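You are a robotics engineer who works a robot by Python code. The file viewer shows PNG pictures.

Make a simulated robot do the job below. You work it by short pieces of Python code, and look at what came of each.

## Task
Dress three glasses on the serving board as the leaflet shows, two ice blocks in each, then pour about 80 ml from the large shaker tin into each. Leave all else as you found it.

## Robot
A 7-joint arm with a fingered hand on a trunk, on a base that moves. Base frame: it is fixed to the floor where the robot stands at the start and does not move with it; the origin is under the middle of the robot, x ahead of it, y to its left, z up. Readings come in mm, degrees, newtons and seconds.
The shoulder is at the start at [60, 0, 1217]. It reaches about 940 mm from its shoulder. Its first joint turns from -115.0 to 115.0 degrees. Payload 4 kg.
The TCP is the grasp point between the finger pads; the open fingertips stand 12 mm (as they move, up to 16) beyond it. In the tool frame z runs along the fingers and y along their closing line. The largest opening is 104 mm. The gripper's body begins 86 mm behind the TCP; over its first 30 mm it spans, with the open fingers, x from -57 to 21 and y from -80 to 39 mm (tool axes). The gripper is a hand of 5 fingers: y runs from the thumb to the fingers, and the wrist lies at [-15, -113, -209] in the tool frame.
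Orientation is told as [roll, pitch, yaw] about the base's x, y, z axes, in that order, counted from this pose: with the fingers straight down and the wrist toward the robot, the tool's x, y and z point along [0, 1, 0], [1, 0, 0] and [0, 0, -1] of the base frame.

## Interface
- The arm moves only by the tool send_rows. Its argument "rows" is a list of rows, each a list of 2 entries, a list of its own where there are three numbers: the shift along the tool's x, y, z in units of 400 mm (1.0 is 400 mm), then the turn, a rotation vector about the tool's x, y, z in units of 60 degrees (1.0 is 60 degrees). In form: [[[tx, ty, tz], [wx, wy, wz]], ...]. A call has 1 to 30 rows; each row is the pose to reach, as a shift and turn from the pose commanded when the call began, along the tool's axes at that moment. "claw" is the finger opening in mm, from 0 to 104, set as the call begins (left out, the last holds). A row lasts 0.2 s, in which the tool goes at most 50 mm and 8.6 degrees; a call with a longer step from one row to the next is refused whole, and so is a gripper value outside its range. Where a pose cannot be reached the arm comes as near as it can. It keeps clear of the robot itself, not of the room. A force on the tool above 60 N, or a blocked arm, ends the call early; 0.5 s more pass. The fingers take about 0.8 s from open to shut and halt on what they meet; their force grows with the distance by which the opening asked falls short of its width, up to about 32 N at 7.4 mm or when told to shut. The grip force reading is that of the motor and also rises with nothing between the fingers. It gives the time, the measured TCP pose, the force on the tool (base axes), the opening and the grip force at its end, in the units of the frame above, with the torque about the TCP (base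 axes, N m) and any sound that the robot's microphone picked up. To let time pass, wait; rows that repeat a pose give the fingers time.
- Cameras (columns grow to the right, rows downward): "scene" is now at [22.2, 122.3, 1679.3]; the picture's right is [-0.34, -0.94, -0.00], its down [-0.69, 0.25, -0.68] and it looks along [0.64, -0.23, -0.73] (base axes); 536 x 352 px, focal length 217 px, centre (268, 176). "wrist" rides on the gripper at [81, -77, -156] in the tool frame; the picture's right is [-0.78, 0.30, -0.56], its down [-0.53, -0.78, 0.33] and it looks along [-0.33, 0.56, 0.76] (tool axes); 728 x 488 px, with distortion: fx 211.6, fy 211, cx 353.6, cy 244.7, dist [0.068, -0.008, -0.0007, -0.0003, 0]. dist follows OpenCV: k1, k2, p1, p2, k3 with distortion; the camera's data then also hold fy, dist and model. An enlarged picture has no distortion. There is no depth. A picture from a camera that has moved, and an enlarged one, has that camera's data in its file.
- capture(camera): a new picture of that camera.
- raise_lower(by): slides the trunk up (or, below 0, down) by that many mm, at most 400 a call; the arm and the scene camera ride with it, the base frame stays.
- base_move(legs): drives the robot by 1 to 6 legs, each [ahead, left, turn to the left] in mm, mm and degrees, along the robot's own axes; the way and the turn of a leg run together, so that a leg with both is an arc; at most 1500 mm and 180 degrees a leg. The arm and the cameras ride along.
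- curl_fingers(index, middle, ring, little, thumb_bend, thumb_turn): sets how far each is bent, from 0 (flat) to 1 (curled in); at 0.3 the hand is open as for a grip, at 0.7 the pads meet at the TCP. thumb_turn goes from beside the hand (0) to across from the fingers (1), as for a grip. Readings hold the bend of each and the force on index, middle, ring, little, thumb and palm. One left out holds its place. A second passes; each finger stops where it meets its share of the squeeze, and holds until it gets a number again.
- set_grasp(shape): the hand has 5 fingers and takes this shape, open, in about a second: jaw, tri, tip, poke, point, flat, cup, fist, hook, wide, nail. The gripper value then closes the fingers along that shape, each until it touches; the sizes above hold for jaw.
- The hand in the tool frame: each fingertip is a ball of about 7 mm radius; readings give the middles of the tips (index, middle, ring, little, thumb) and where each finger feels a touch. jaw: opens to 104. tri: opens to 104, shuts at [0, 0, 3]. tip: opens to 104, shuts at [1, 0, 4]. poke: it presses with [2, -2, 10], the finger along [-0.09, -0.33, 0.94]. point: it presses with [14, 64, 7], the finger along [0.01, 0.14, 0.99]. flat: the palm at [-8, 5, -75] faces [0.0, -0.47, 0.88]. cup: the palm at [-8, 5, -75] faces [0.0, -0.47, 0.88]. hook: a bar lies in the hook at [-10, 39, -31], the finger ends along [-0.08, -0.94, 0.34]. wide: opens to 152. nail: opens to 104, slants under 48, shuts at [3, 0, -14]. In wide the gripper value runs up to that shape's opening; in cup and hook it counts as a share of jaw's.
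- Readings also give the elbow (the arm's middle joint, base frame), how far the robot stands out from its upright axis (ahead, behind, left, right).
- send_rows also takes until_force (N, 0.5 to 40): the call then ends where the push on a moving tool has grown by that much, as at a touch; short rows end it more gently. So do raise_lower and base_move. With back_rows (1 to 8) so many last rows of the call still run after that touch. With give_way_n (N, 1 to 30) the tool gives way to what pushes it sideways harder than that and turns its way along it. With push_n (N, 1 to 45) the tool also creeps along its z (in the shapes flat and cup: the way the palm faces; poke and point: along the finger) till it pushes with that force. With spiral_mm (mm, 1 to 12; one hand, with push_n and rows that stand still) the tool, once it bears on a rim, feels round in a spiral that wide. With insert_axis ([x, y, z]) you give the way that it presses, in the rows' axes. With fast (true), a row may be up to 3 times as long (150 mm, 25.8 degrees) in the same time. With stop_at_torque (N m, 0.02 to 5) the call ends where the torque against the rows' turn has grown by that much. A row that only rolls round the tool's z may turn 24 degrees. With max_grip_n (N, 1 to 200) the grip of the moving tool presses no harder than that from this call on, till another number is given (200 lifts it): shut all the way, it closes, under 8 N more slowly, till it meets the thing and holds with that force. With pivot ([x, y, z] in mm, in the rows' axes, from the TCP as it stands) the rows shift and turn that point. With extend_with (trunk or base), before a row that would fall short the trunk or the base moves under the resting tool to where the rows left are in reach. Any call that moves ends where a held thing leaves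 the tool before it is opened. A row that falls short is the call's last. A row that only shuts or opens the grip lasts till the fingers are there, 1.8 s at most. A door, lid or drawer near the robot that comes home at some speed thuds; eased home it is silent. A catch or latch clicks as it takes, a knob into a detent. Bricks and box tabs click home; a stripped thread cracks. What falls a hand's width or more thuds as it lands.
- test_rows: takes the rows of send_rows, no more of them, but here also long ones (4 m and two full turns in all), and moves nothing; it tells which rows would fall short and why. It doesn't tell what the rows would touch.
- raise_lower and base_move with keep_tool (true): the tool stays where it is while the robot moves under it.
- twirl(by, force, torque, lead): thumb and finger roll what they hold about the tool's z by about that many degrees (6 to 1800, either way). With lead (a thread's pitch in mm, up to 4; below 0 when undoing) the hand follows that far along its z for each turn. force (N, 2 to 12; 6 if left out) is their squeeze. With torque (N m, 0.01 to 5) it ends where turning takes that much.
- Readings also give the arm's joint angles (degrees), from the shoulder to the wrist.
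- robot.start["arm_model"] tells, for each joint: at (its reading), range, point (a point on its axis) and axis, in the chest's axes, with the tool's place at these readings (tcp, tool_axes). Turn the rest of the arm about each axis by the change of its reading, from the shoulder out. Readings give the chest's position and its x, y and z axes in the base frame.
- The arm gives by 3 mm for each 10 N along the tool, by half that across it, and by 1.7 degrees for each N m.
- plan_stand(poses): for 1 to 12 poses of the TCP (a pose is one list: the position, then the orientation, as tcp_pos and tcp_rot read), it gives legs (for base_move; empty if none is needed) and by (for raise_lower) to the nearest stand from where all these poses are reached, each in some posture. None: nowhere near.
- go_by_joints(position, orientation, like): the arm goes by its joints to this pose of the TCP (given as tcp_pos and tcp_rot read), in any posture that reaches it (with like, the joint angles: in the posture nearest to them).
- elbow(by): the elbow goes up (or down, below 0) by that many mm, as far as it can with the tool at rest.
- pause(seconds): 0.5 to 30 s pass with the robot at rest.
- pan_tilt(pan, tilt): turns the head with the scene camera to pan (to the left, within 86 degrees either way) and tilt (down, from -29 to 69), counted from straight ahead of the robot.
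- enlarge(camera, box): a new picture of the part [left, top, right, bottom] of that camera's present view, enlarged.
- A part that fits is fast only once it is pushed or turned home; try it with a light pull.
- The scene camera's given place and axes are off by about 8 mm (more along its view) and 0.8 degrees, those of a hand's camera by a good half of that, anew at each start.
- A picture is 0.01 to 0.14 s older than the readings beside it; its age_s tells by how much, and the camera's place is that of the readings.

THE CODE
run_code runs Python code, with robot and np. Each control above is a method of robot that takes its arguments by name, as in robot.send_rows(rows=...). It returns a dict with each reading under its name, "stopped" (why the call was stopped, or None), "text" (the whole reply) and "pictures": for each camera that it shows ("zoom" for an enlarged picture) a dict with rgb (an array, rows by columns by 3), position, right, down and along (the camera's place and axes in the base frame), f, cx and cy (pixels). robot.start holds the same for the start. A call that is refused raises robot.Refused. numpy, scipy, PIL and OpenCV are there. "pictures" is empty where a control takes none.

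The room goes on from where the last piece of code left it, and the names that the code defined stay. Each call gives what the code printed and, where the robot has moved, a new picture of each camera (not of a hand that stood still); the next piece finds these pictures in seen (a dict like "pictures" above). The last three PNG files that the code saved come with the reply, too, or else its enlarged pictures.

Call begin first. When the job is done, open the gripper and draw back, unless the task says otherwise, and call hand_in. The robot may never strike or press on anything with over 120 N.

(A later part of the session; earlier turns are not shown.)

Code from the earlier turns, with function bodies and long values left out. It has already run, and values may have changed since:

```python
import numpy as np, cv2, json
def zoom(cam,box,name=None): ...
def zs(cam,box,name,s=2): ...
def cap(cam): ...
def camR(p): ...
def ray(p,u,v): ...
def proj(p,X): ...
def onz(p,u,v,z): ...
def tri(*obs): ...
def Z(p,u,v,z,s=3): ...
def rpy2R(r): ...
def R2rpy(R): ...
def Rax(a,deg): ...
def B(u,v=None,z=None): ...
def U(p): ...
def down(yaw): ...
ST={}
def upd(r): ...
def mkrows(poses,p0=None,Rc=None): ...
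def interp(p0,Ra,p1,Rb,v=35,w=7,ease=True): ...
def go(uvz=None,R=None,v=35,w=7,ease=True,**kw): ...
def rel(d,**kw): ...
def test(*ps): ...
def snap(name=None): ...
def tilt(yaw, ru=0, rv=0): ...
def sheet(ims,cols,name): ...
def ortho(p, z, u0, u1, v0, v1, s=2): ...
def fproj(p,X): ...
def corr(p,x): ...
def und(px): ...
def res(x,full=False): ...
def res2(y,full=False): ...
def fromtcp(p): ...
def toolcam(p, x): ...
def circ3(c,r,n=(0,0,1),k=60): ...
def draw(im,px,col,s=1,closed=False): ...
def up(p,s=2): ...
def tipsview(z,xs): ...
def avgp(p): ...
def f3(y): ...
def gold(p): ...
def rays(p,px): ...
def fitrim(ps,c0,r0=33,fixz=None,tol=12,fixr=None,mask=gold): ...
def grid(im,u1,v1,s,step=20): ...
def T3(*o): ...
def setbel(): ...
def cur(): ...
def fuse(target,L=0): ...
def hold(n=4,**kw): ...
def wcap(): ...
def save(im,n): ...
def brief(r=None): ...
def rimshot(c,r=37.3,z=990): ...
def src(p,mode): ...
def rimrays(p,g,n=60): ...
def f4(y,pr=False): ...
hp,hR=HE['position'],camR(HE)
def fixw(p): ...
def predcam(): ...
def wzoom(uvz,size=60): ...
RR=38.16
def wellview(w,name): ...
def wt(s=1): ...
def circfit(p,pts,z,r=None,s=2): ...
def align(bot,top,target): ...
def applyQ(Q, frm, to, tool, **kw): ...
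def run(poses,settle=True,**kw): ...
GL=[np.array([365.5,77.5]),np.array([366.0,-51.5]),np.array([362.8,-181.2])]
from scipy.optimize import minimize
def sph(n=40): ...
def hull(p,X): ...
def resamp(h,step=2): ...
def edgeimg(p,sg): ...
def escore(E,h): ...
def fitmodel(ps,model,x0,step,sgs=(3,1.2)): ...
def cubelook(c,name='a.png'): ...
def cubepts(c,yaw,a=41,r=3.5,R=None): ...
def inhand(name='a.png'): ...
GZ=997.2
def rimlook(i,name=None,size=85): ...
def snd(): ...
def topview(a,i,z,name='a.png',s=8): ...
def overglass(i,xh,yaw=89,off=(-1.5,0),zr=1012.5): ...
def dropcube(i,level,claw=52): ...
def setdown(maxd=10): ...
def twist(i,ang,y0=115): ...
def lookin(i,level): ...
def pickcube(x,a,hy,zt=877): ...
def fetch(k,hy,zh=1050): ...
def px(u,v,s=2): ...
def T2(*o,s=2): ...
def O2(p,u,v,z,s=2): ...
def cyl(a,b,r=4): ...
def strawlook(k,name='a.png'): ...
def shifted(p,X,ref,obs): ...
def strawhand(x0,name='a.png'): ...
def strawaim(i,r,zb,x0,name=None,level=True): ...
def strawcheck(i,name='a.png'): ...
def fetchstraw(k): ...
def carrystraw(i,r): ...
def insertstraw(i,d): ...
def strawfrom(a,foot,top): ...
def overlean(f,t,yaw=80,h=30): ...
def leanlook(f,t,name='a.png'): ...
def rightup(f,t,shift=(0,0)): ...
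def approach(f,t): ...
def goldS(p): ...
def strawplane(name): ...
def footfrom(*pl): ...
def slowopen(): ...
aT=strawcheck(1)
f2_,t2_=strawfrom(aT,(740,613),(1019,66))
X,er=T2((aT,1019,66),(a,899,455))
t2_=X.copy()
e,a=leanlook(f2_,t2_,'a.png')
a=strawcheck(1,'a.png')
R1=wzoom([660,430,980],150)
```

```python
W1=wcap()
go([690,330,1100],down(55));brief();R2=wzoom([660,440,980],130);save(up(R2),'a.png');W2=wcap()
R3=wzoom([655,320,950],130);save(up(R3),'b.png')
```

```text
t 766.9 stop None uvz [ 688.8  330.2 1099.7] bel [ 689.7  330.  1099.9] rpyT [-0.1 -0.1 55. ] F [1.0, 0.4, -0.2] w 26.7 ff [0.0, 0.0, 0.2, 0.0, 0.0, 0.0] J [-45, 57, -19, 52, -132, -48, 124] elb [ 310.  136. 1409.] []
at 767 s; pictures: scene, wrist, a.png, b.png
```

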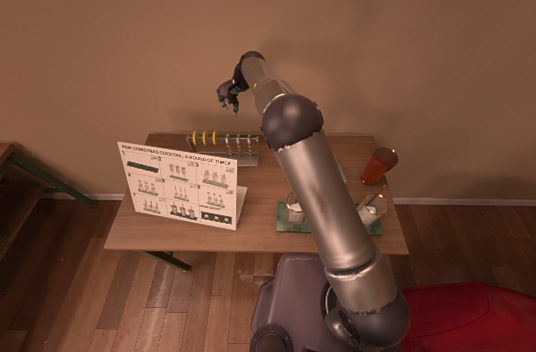

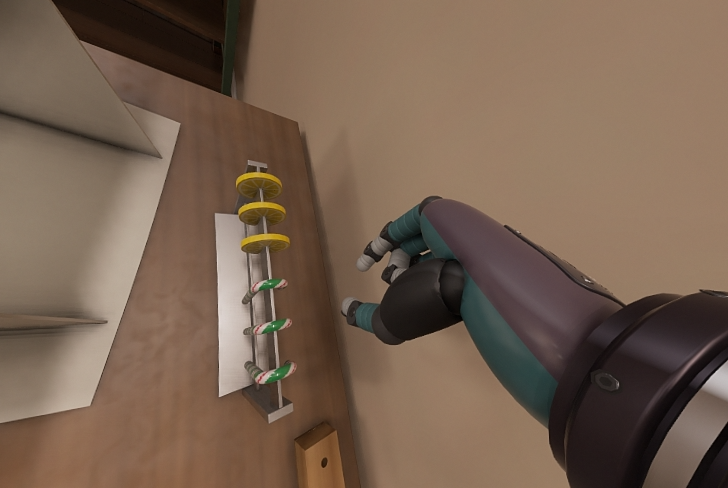

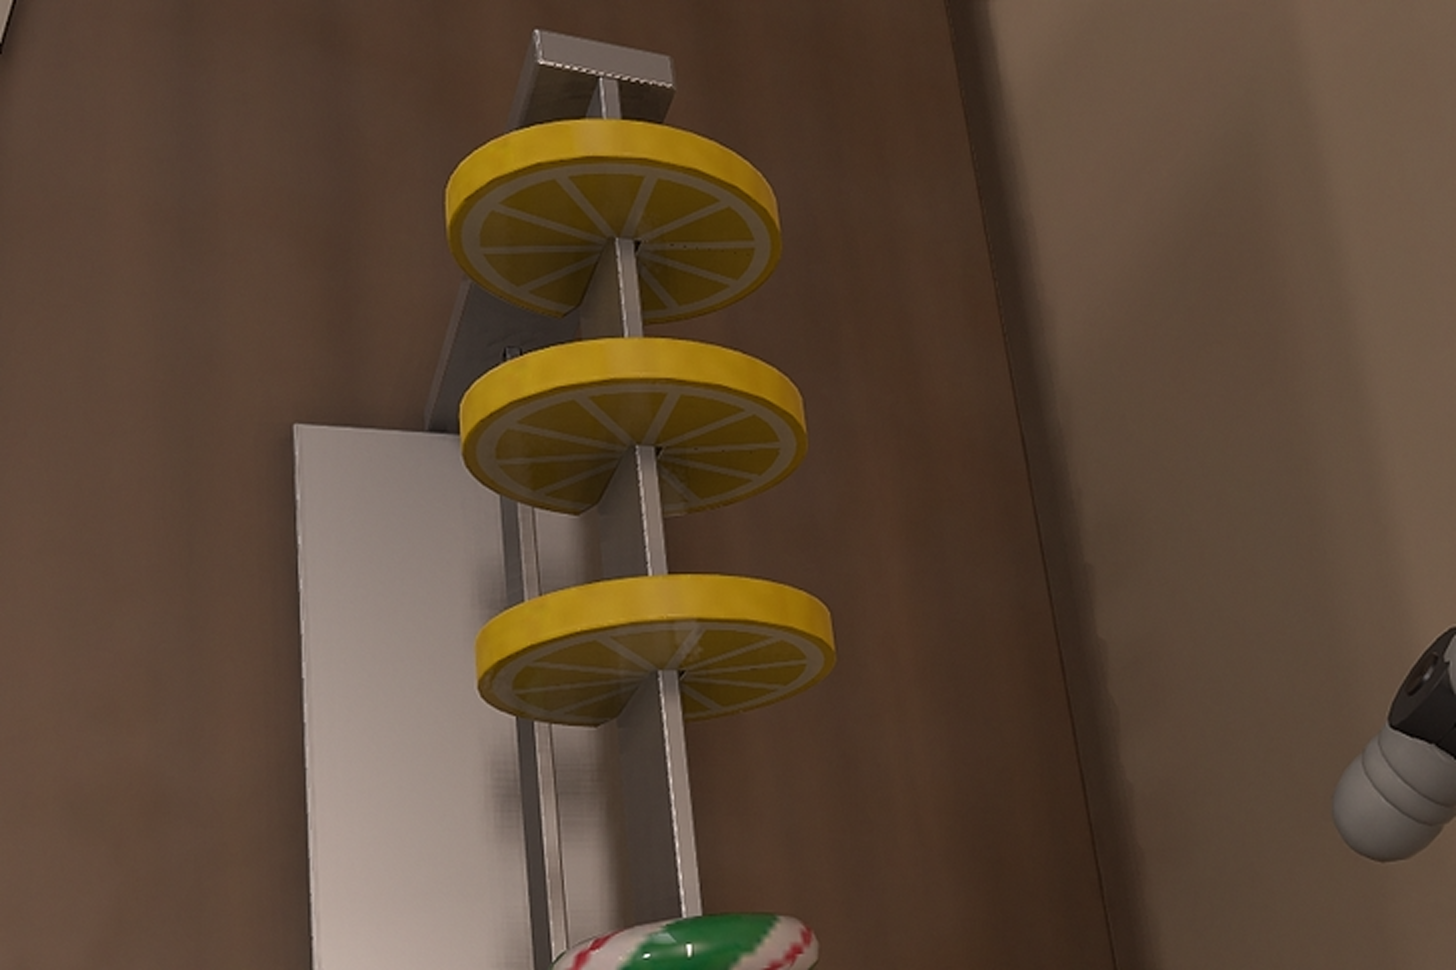

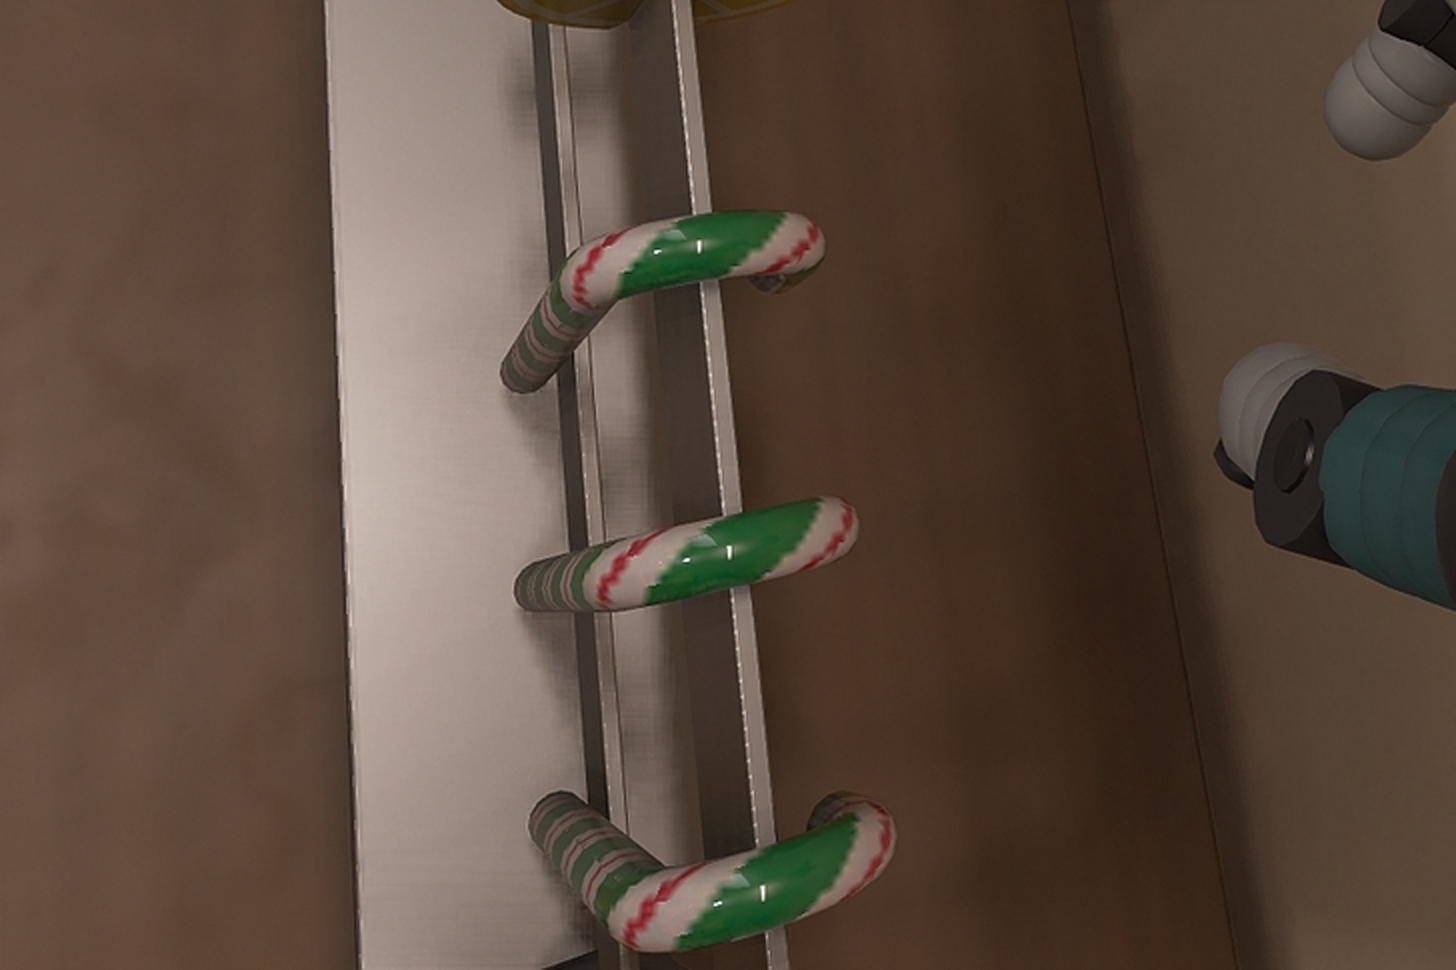

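```python
s=cap('scene');save(up(s),'a.png')
w=wcap();save(up(w),'b.png')
brief();print(ST['text'])
print(hp,hR)
```

```text
t 766.9 stop None uvz [ 688.8  330.2 1099.7] bel [ 689.7  330.  1099.9] rpyT [-0.1 -0.1 55. ] F [1.0, 0.4, -0.2] w 26.7 ff [0.0, 0.0, 0.2, 0.0, 0.0, 0.0] J [-45, 57, -19, 52, -132, -48, 124] elb [ 310.  136. 1409.] []
t: 766.9
tcp_pos: [588.5, 487.0, 1099.7]
tcp_rot: [-0.1, -0.1, 69.0]
ft_force: [1.0, 0.4, -0.2]
mean force: [0.14, 0.14, -0.49]
wrist_torque: [0.01, 0.0, 0.02]
gripper_width: 26.7
finger_force: 0.0
shape: tip
bend: [0.59, 0.93, 0.95, 0.96, 0.6, 1.0]
finger forces: [0.0, 0.0, 0.2, 0.0, 0.0, 0.0]
fingertips: [[0.2, 19.7, 3.6], [-9.1, -2.7, -47.8], [-24.3, -6.8, -55.9], [-37.2, -8.3, -62.6], [-0.4, -21.3, 3.5]]
joint angles: [-45.0, 57.0, -19.2, 51.6, -131.8, -47.8, 124.3]
elbow: [267.7, 206.7, 1409.3]
trunk travel left (down, up): [-798.0, 192.0]
robot x, y, heading: [-0.4, 2.2, -0.0]
stands out: [655.0, 276.0, 534.0, 276.0]
chest position: [3.4, 3.3, 1218.0]
chest axes: [[1.0, 0.0, -0.0017], [0.0, 1.0, -0.0022], [0.0017, 0.0022, 1.0]]
head pan, tilt: [15.0, 57.9]
[  81.8  -77.1 -145.6] [[-0.8 -0.5 -0.3]
 [ 0.3 -0.8  0.6]
 [-0.6  0.3  0.8]]
at 767 s; pictures: a.png, b.png
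```

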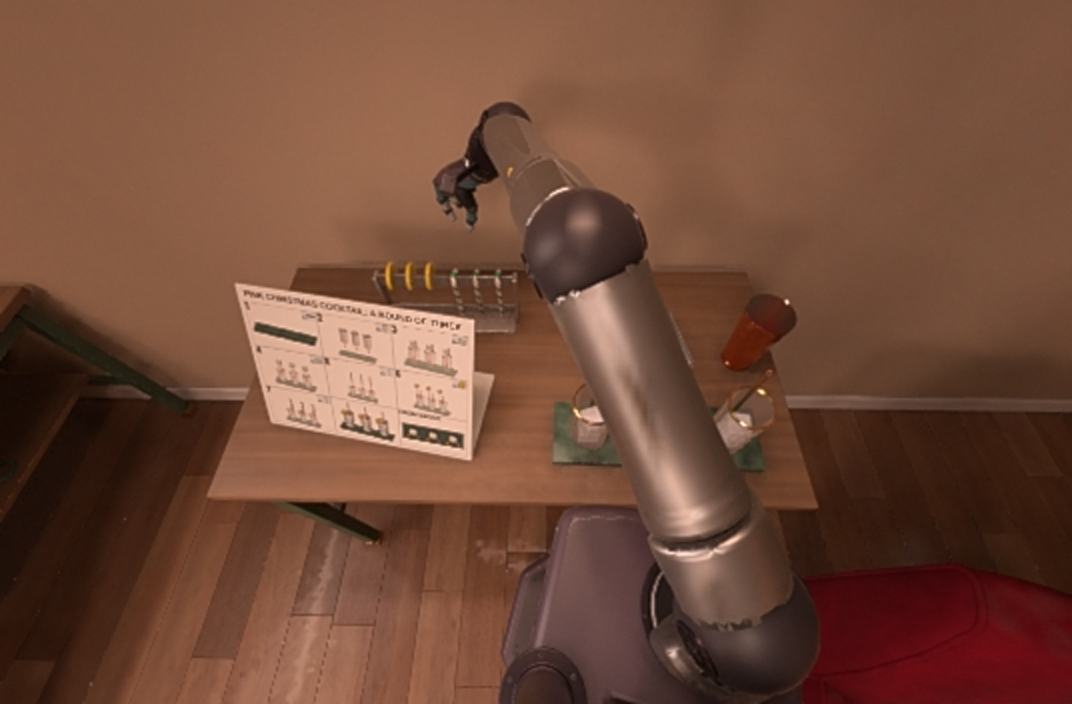

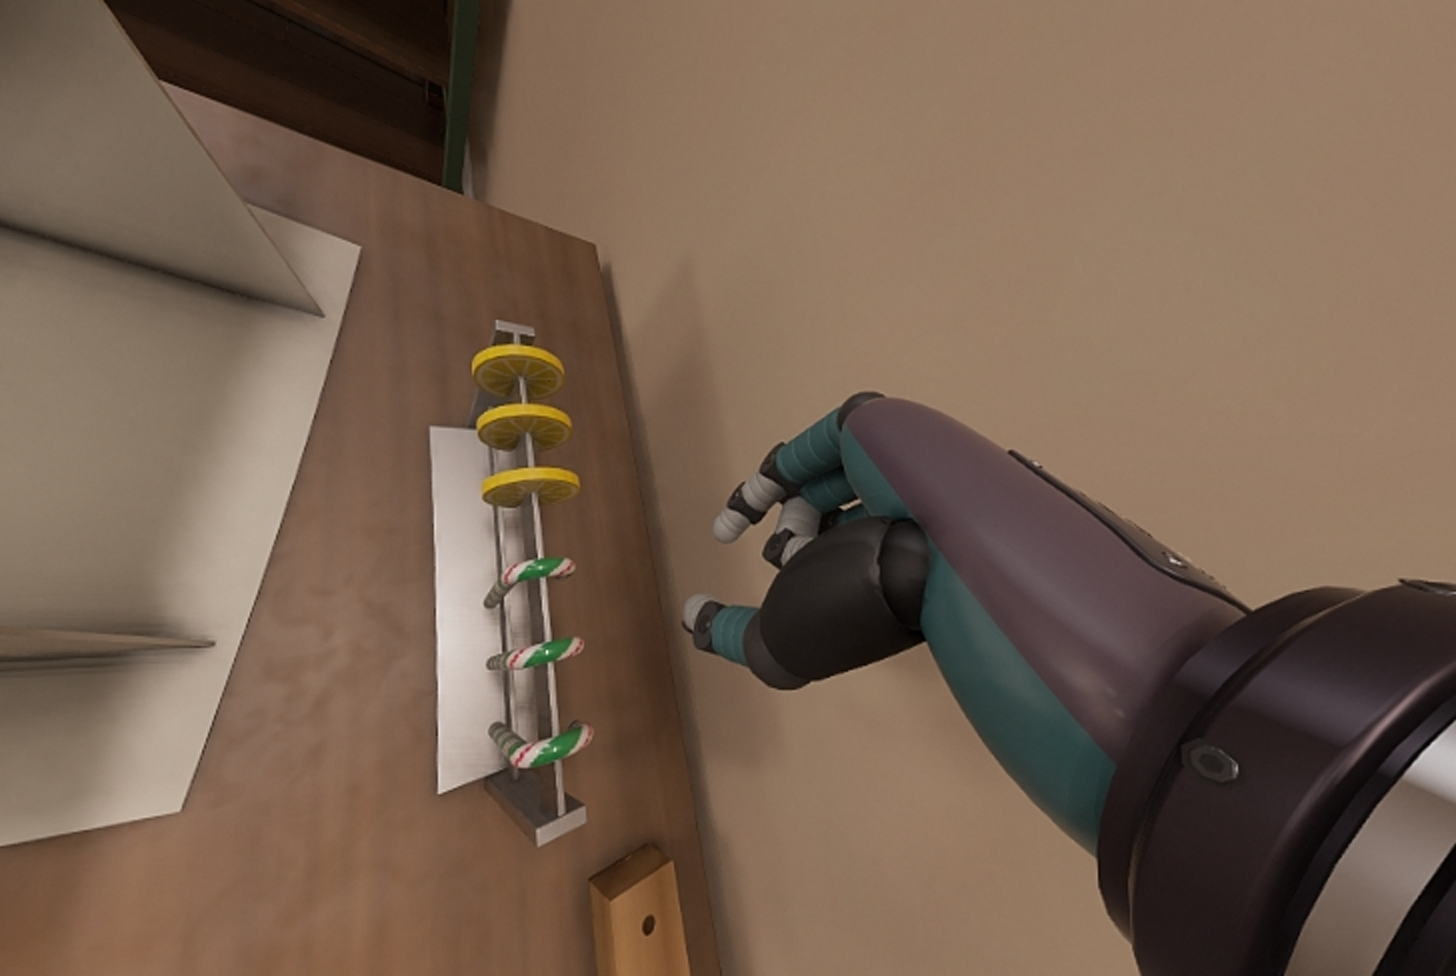

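```python
for a,b in zip([(622,226),(666,399),(713,582),(524,46),(636,95)],[(625,239),(646,447),(668,671),(535,30),(674,87)]):
    print(T2((R1,*a),(R2,*b)))
save(up(R1),'a.png');save(up(R2),'b.png')
z=zoom('scene',[170,170,250,232]);save(up(z),'c.png')
```

```text
(array([647.4, 481.9, 989.7]), array([0.4, 0.4]))
(array([647.2, 441.8, 989.9]), array([0.5, 0.5]))
(array([647.1, 401.8, 989.9]), array([0.3, 0.3]))
(array([635.8, 522.2, 989.9]), array([0.4, 0.4]))
(array([659.1, 517. , 988.6]), array([0.5, 0.5]))
at 767 s; pictures: a.png, b.png, c.png
```

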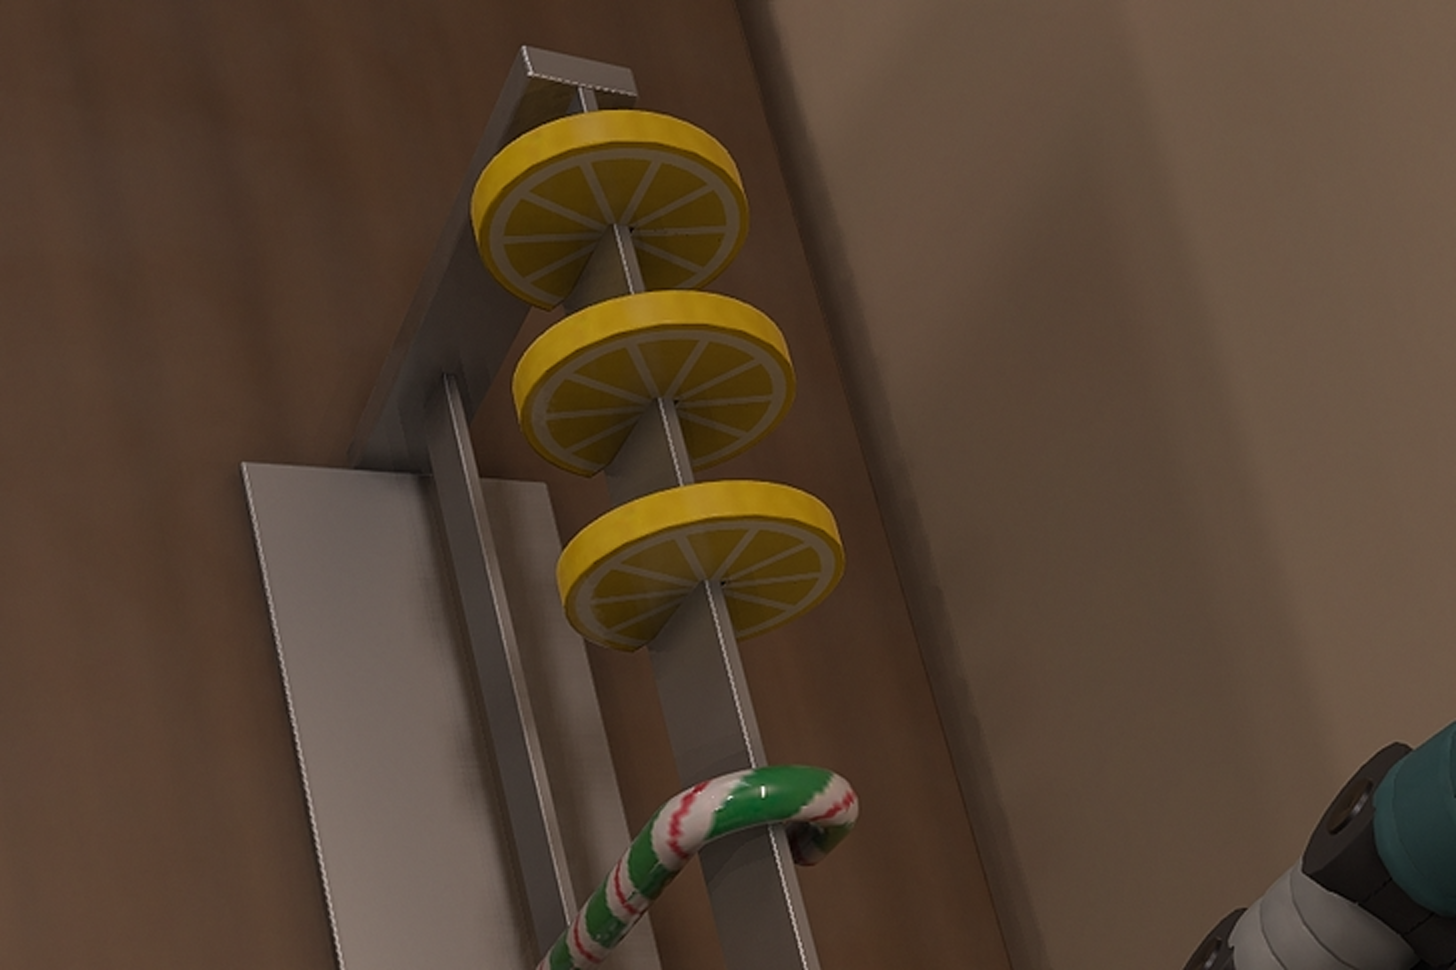

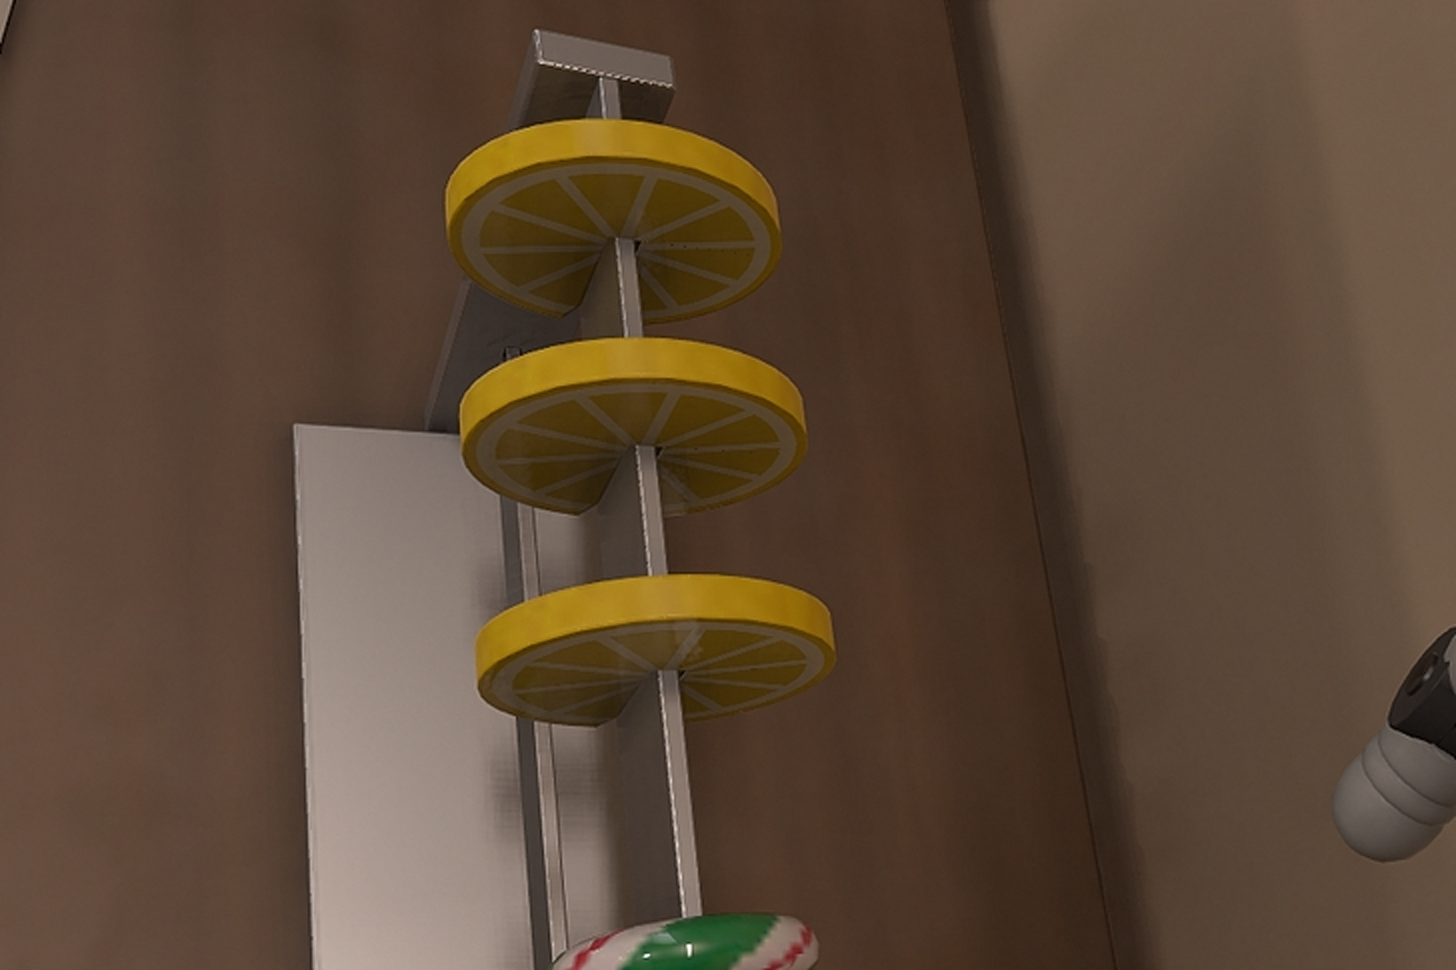

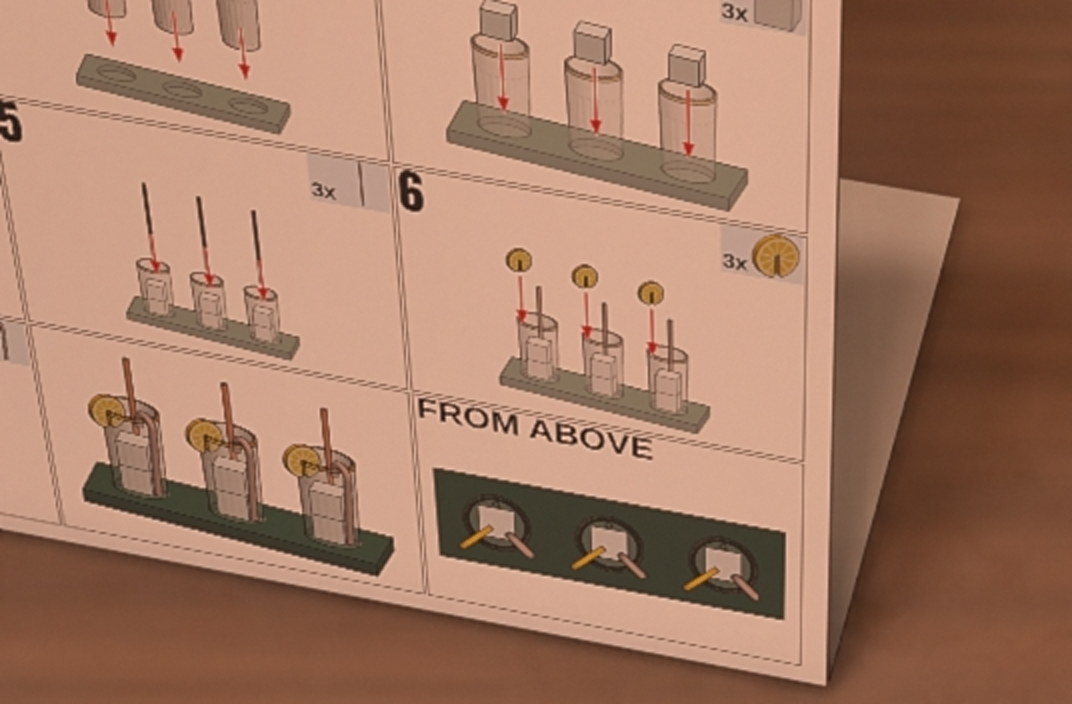

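```python
def yel(p):
    h=cv2.cvtColor(p['rgb'],cv2.COLOR_RGB2HSV);return (h[...,0]>=17)&(h[...,0]<=32)&(h[...,1]>150)&(h[...,2]>60)
def nrm(yaw,lean): return np.array([np.cos(np.radians(yaw))*np.cos(np.radians(lean)),np.sin(np.radians(yaw))*np.cos(np.radians(lean)),np.sin(np.radians(lean))])
def disc(x,r=25,t=8):
    n=nrm(x[3],x[4]);c=np.array(x[:3]);return B(np.r_[circ3(c-n*t/2,r,n,48),circ3(c+n*t/2,r,n,48)])
def discscore(p,E,x,r,t):
    X=disc(x,r,t);h=hull(p,X);o=np.array(p['position']);k=0 if np.linalg.norm(X[:48].mean(0)-o)<np.linalg.norm(X[48:].mean(0)-o) else 1
    return .6*escore(E,h)+.4*escore(E,hull(p,X[48*k:48*k+48]))
def fitdisc(ps,x0,r=25,t=8,free=False,sgs=(4,2,1)):
    x=np.r_[x0,r,t].astype(float) if free else np.array(x0,float)
    step=np.array([1,1,1,2,2,.5,.5])[:len(x)]
    for sg in sgs:
        E=[edgeimg(p,sg) for p in ps];f=lambda x:-np.mean([discscore(p,e,x,*(x[5:] if free else (r,t))) for e,p in zip(E,ps)])
        o=minimize(f,x,method='Nelder-Mead',options=dict(initial_simplex=np.r_[[x],x+np.diag(step)*sg/2],xatol=.03,fatol=1e-4));x=o.x
    return x,-o.fun
def showdisc(im,p,x,r=25,t=8):
    X=disc(x,r,t);draw(im,fproj(p,X[:48]),(0,0,255),2);draw(im,fproj(p,X[48:]),(0,255,255),2)
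i1,i2=up(R1),up(R2);LX=[]
for v in (405.5,445.5,485.5):
    x,sc=fitdisc([R1,R2],[647,v,990,90,0],25,7.5,True);print(x,sc);LX.append(x)
    showdisc(i1,R1,x,*x[5:]);showdisc(i2,R2,x,*x[5:])
save(i1,'a.png');save(i2,'b.png')
save(up(W1),'c.png')
```

```text
[647.2 404.5 991.2  86.7   0.6  25.    7.2] 0.8280388047131276
[647.  445.3 987.7  91.8   3.5  26.8   9.5] 0.8573856013356238
[645.3 483.  992.3  91.2   4.8  25.8   7.8] 0.8887789337139409
at 767 s; pictures: a.png, b.png, c.png
```

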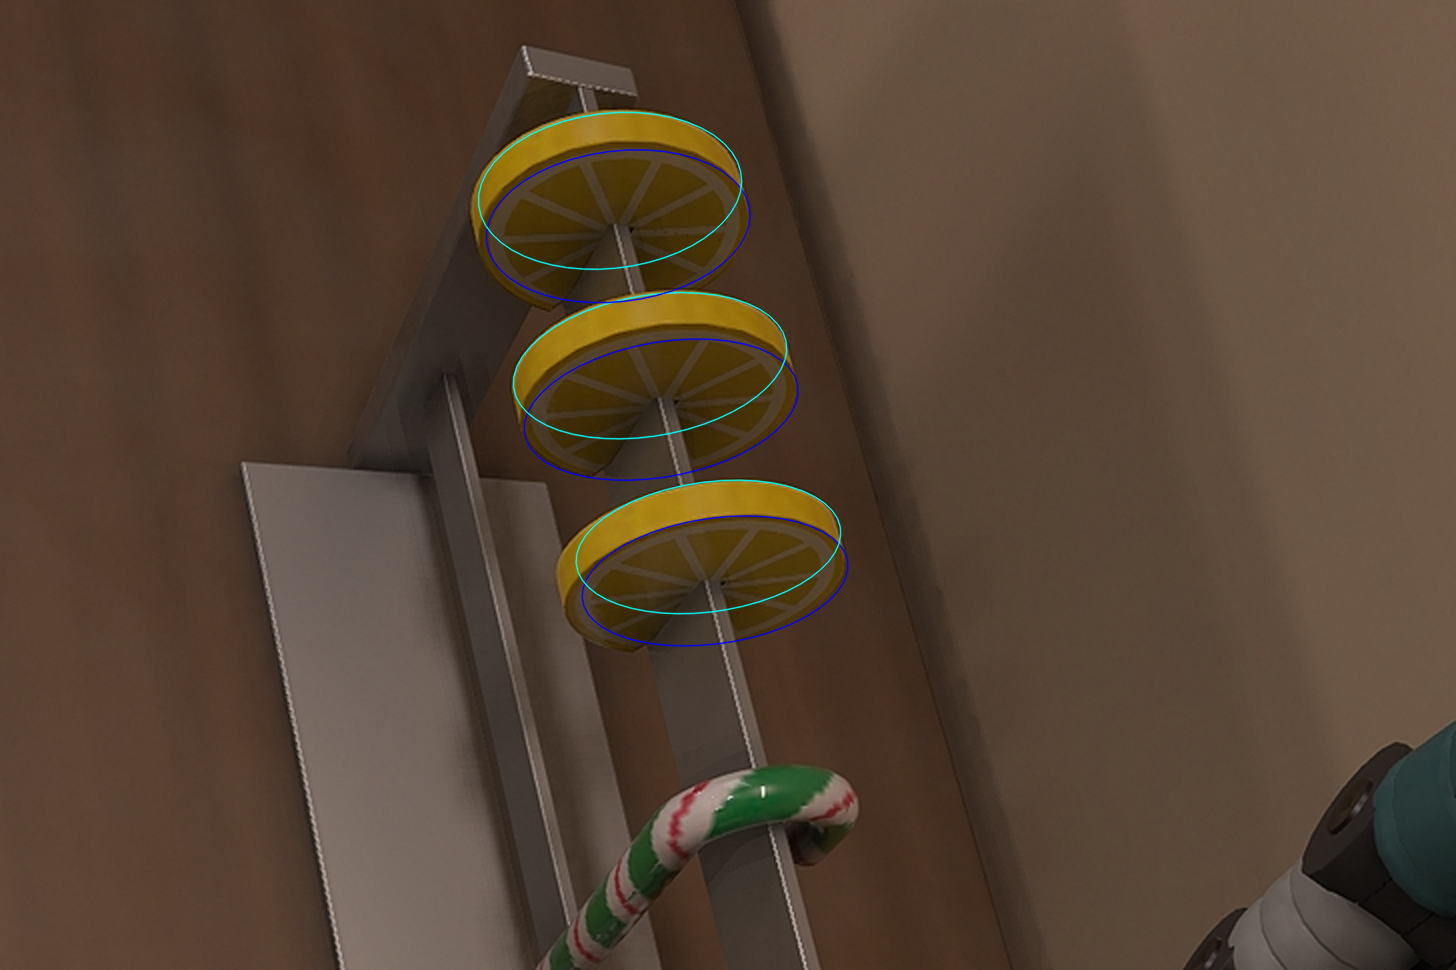

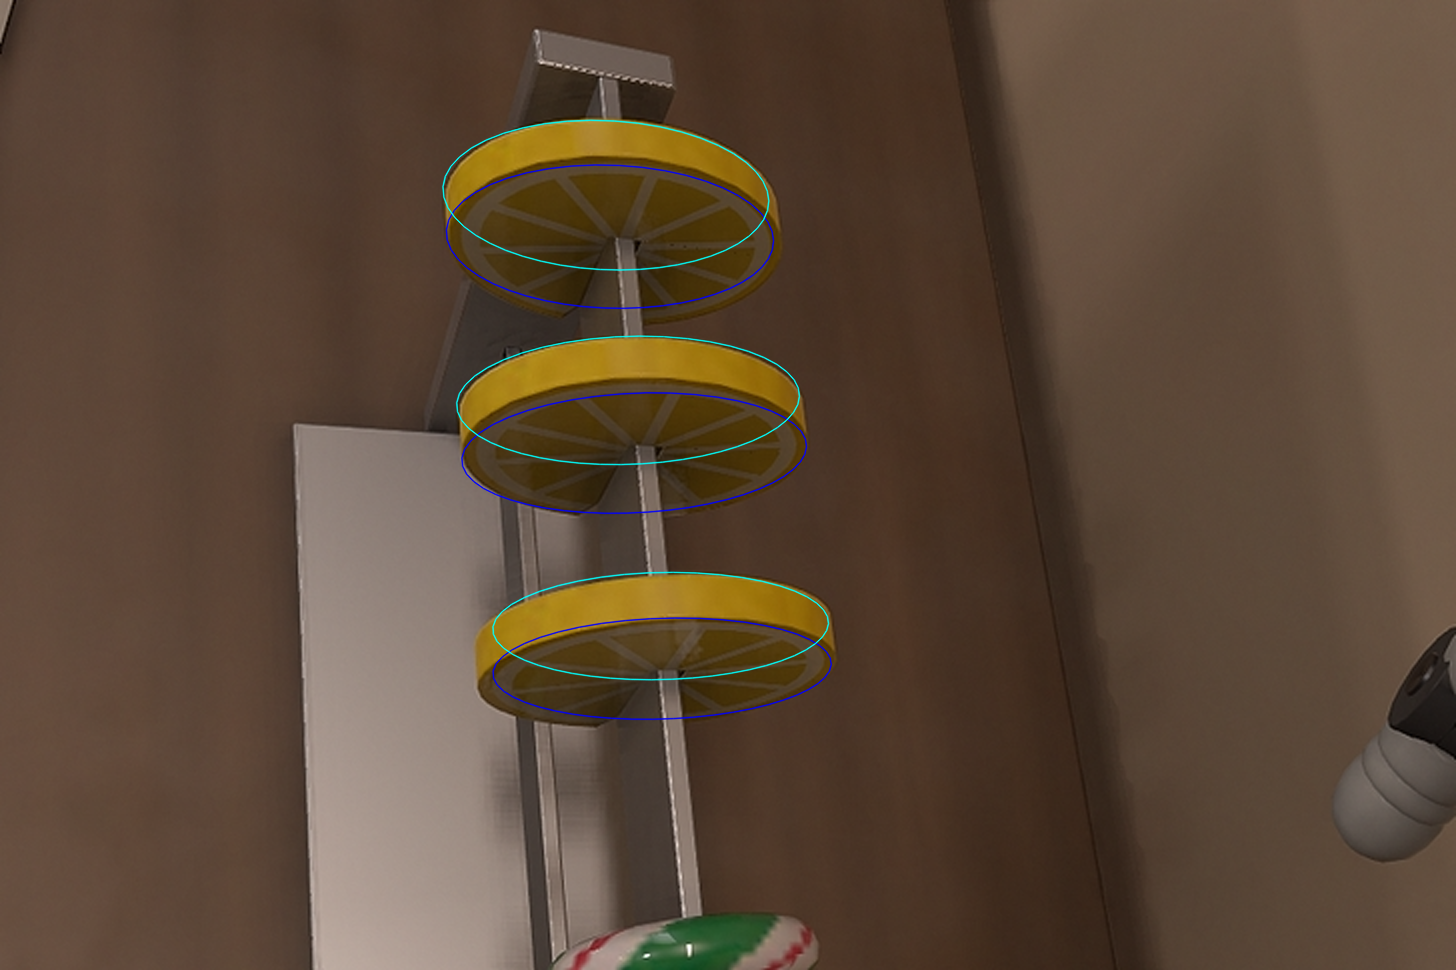

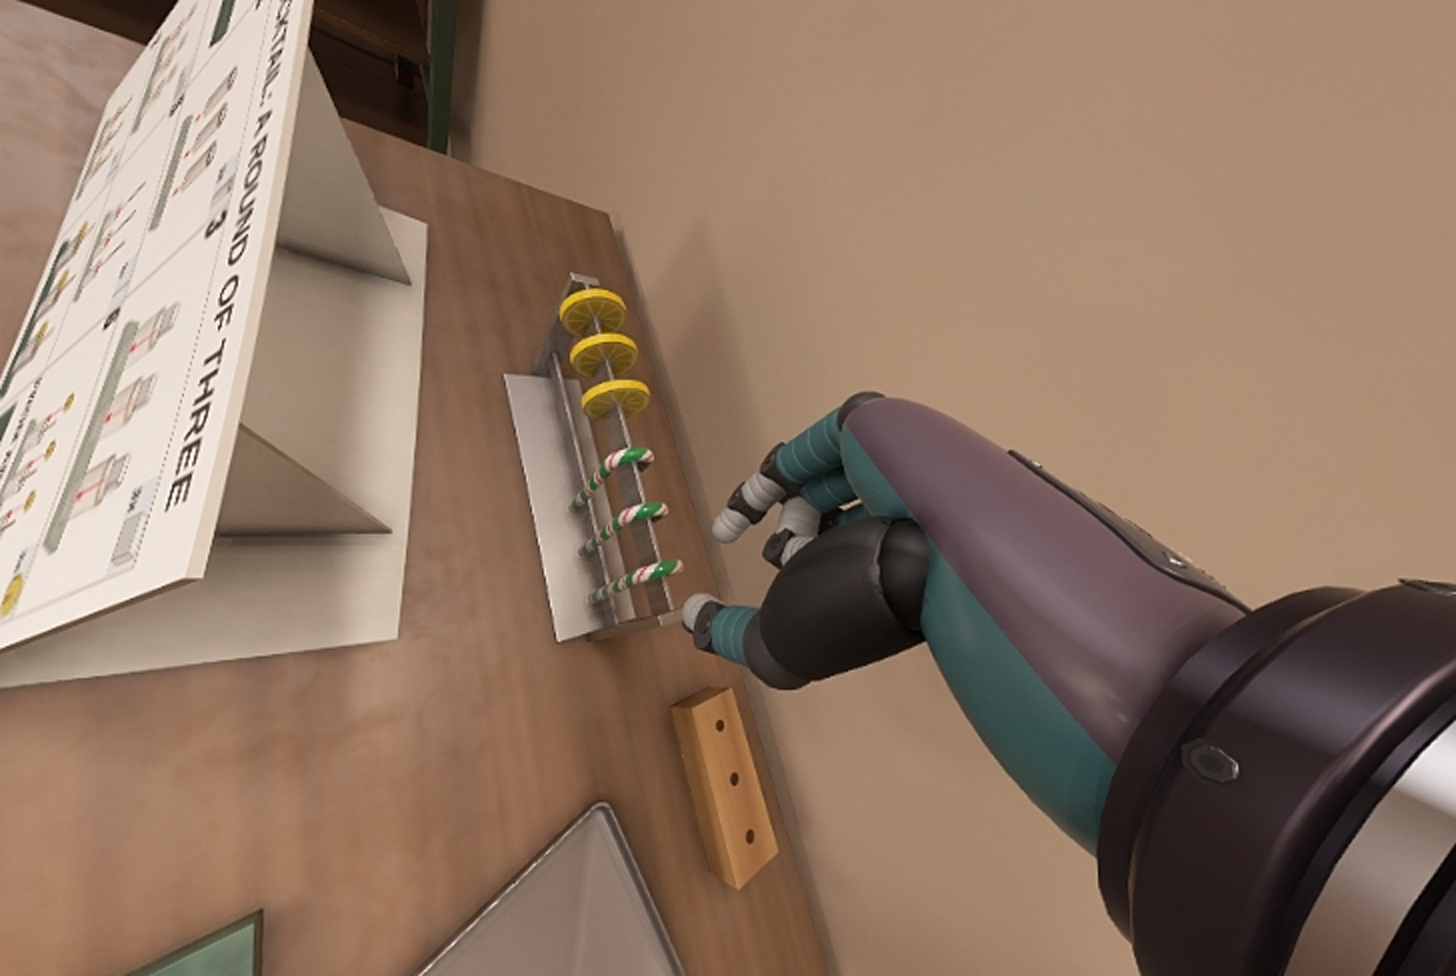

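```python
i1,i2=up(R1),up(R2);LX=[]
for v in (405.3,445.3,485.3):
    x,sc=fitdisc([R1,R2],[647,v,989,90,0],27,7,False,sgs=(2,1));x,sc=fitdisc([R1,R2],x,27,7,True,sgs=(1,));print(x,sc);LX.append(x)
    showdisc(i1,R1,x,*x[5:]);showdisc(i2,R2,x,*x[5:])
save(i2,'a.png')
c,e=T2((W1,203,579),(s,474,320));print('leaflet top right',c,e)
print('top left',O2(s,236,284,c[2]), 'edge in W1',O2(W1,313,0,c[2]))
print(robot.start['arm_model'])
```

```text
[646.3 404.6 989.3  89.5  -0.3  26.7   7.2] 0.8863420342853403
[647.2 445.4 987.1  89.4  -0.5  26.8   7.3] 0.8867836664138522
[646.7 485.2 988.9  91.7   4.4  27.    7.1] 0.8899370398987587
leaflet top right [ 458.9  274.7 1116.1] [4. 4.]
top left [ 524.4  670.7 1116.1] edge in W1 [ 494.5  489.4 1116.1]
{'at': [83.08, 28.23, 12.52, 114.01, 51.82, 38.34, -114.32], 'range': [[-112.0, 112.0], [-18.0, 155.0], [-147.0, 147.0], [2.0, 152.0], [-164.0, 164.0], [-115.0, 115.0], [-172.0, 172.0]], 'point': [[59.6, 0.7, -99.9], [59.5, 0.8, 0.1], [65.5, -48.4, 92.7], [79.4, -163.3, 308.6], [109.4, -226.7, 221.3], [173.3, -361.3, 35.7], [215.4, -361.4, -20.2]], 'axis': [[0.0004, -0.0006, -1.0], [0.9927, 0.1205, 0.0003], [0.0567, -0.4689, 0.8814], [0.9461, 0.3073, 0.1027], [0.2683, -0.5657, -0.7798], [0.7275, -0.4116, 0.5489], [0.6021, -0.0005, -0.7984]], 'slides': [False, False, False, False, False, False, False], 'tcp': [286.8, -346.4, -173.5], 'tool_axes': [[0.0, 1.0, -0.0006], [1.0, 0.0, 0.0004], [0.0004, -0.0006, -1.0]]}
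at 767 s; pictures: a.png
```

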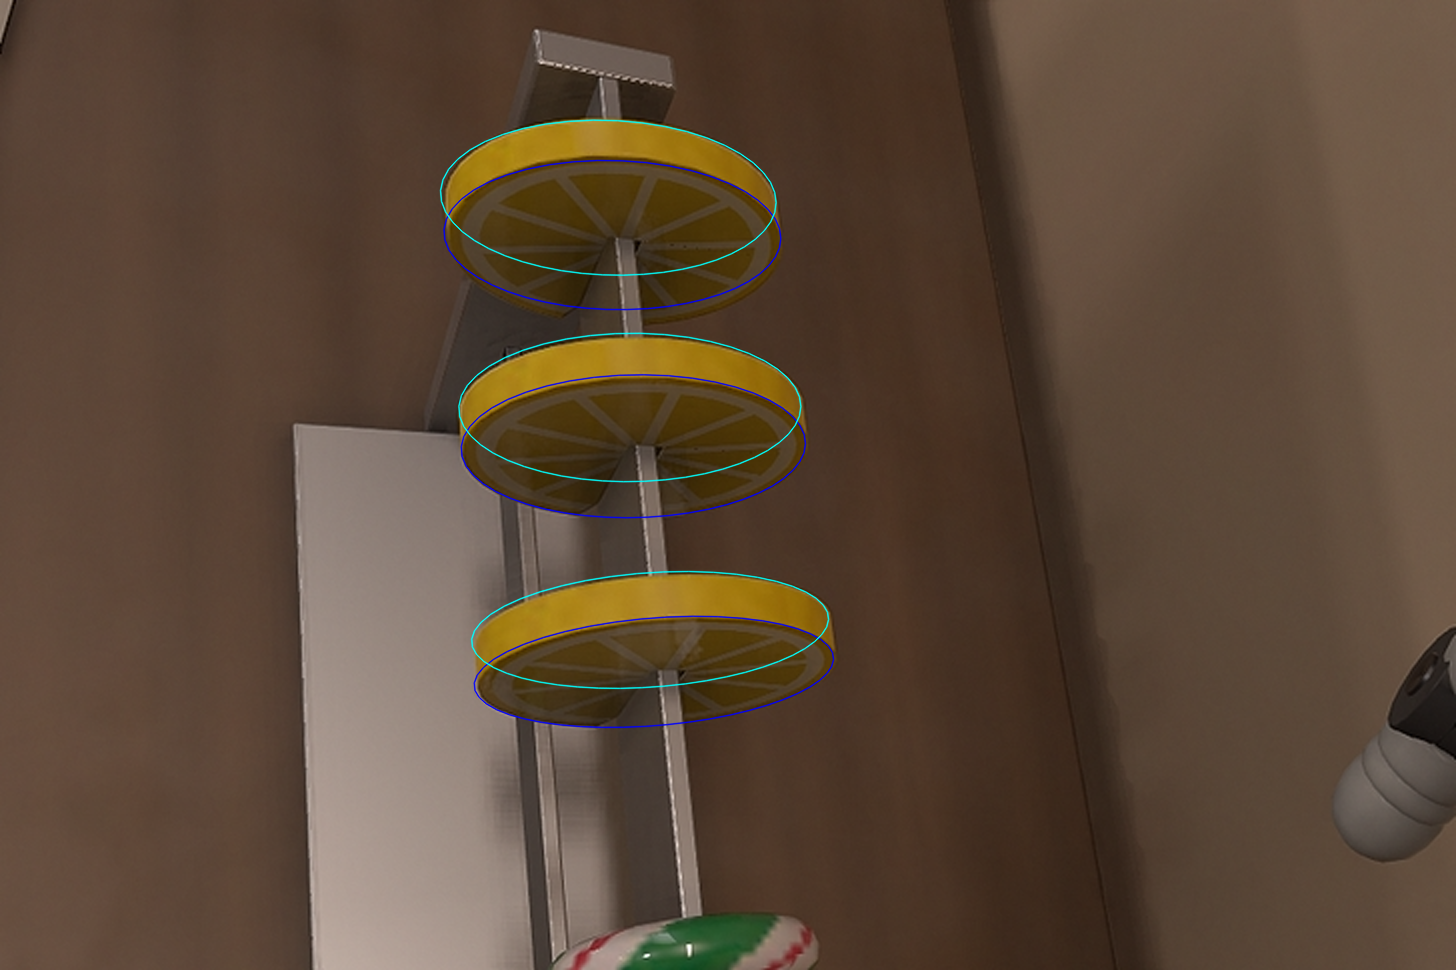

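```python
print('leg foot',O2(s,375,540,0),'other table foot',O2(s,187,411,0))
r=upd(robot.pan_tilt(pan=60,tilt=69));a=cap('scene');save(up(a),'a.png')
r=upd(robot.pan_tilt(pan=86,tilt=55));b=cap('scene');save(up(b),'b.png')
im=ortho(a,0,-600,900,-300,1200,0.6)[0];save(grid(im,900,1200,.6,100),'c.png')
```

```text
leg foot [299.2 743.4   0. ] other table foot [ 783. 1633.    0.]
at 770 s; pictures: scene, wrist, a.png, b.png, c.png
```

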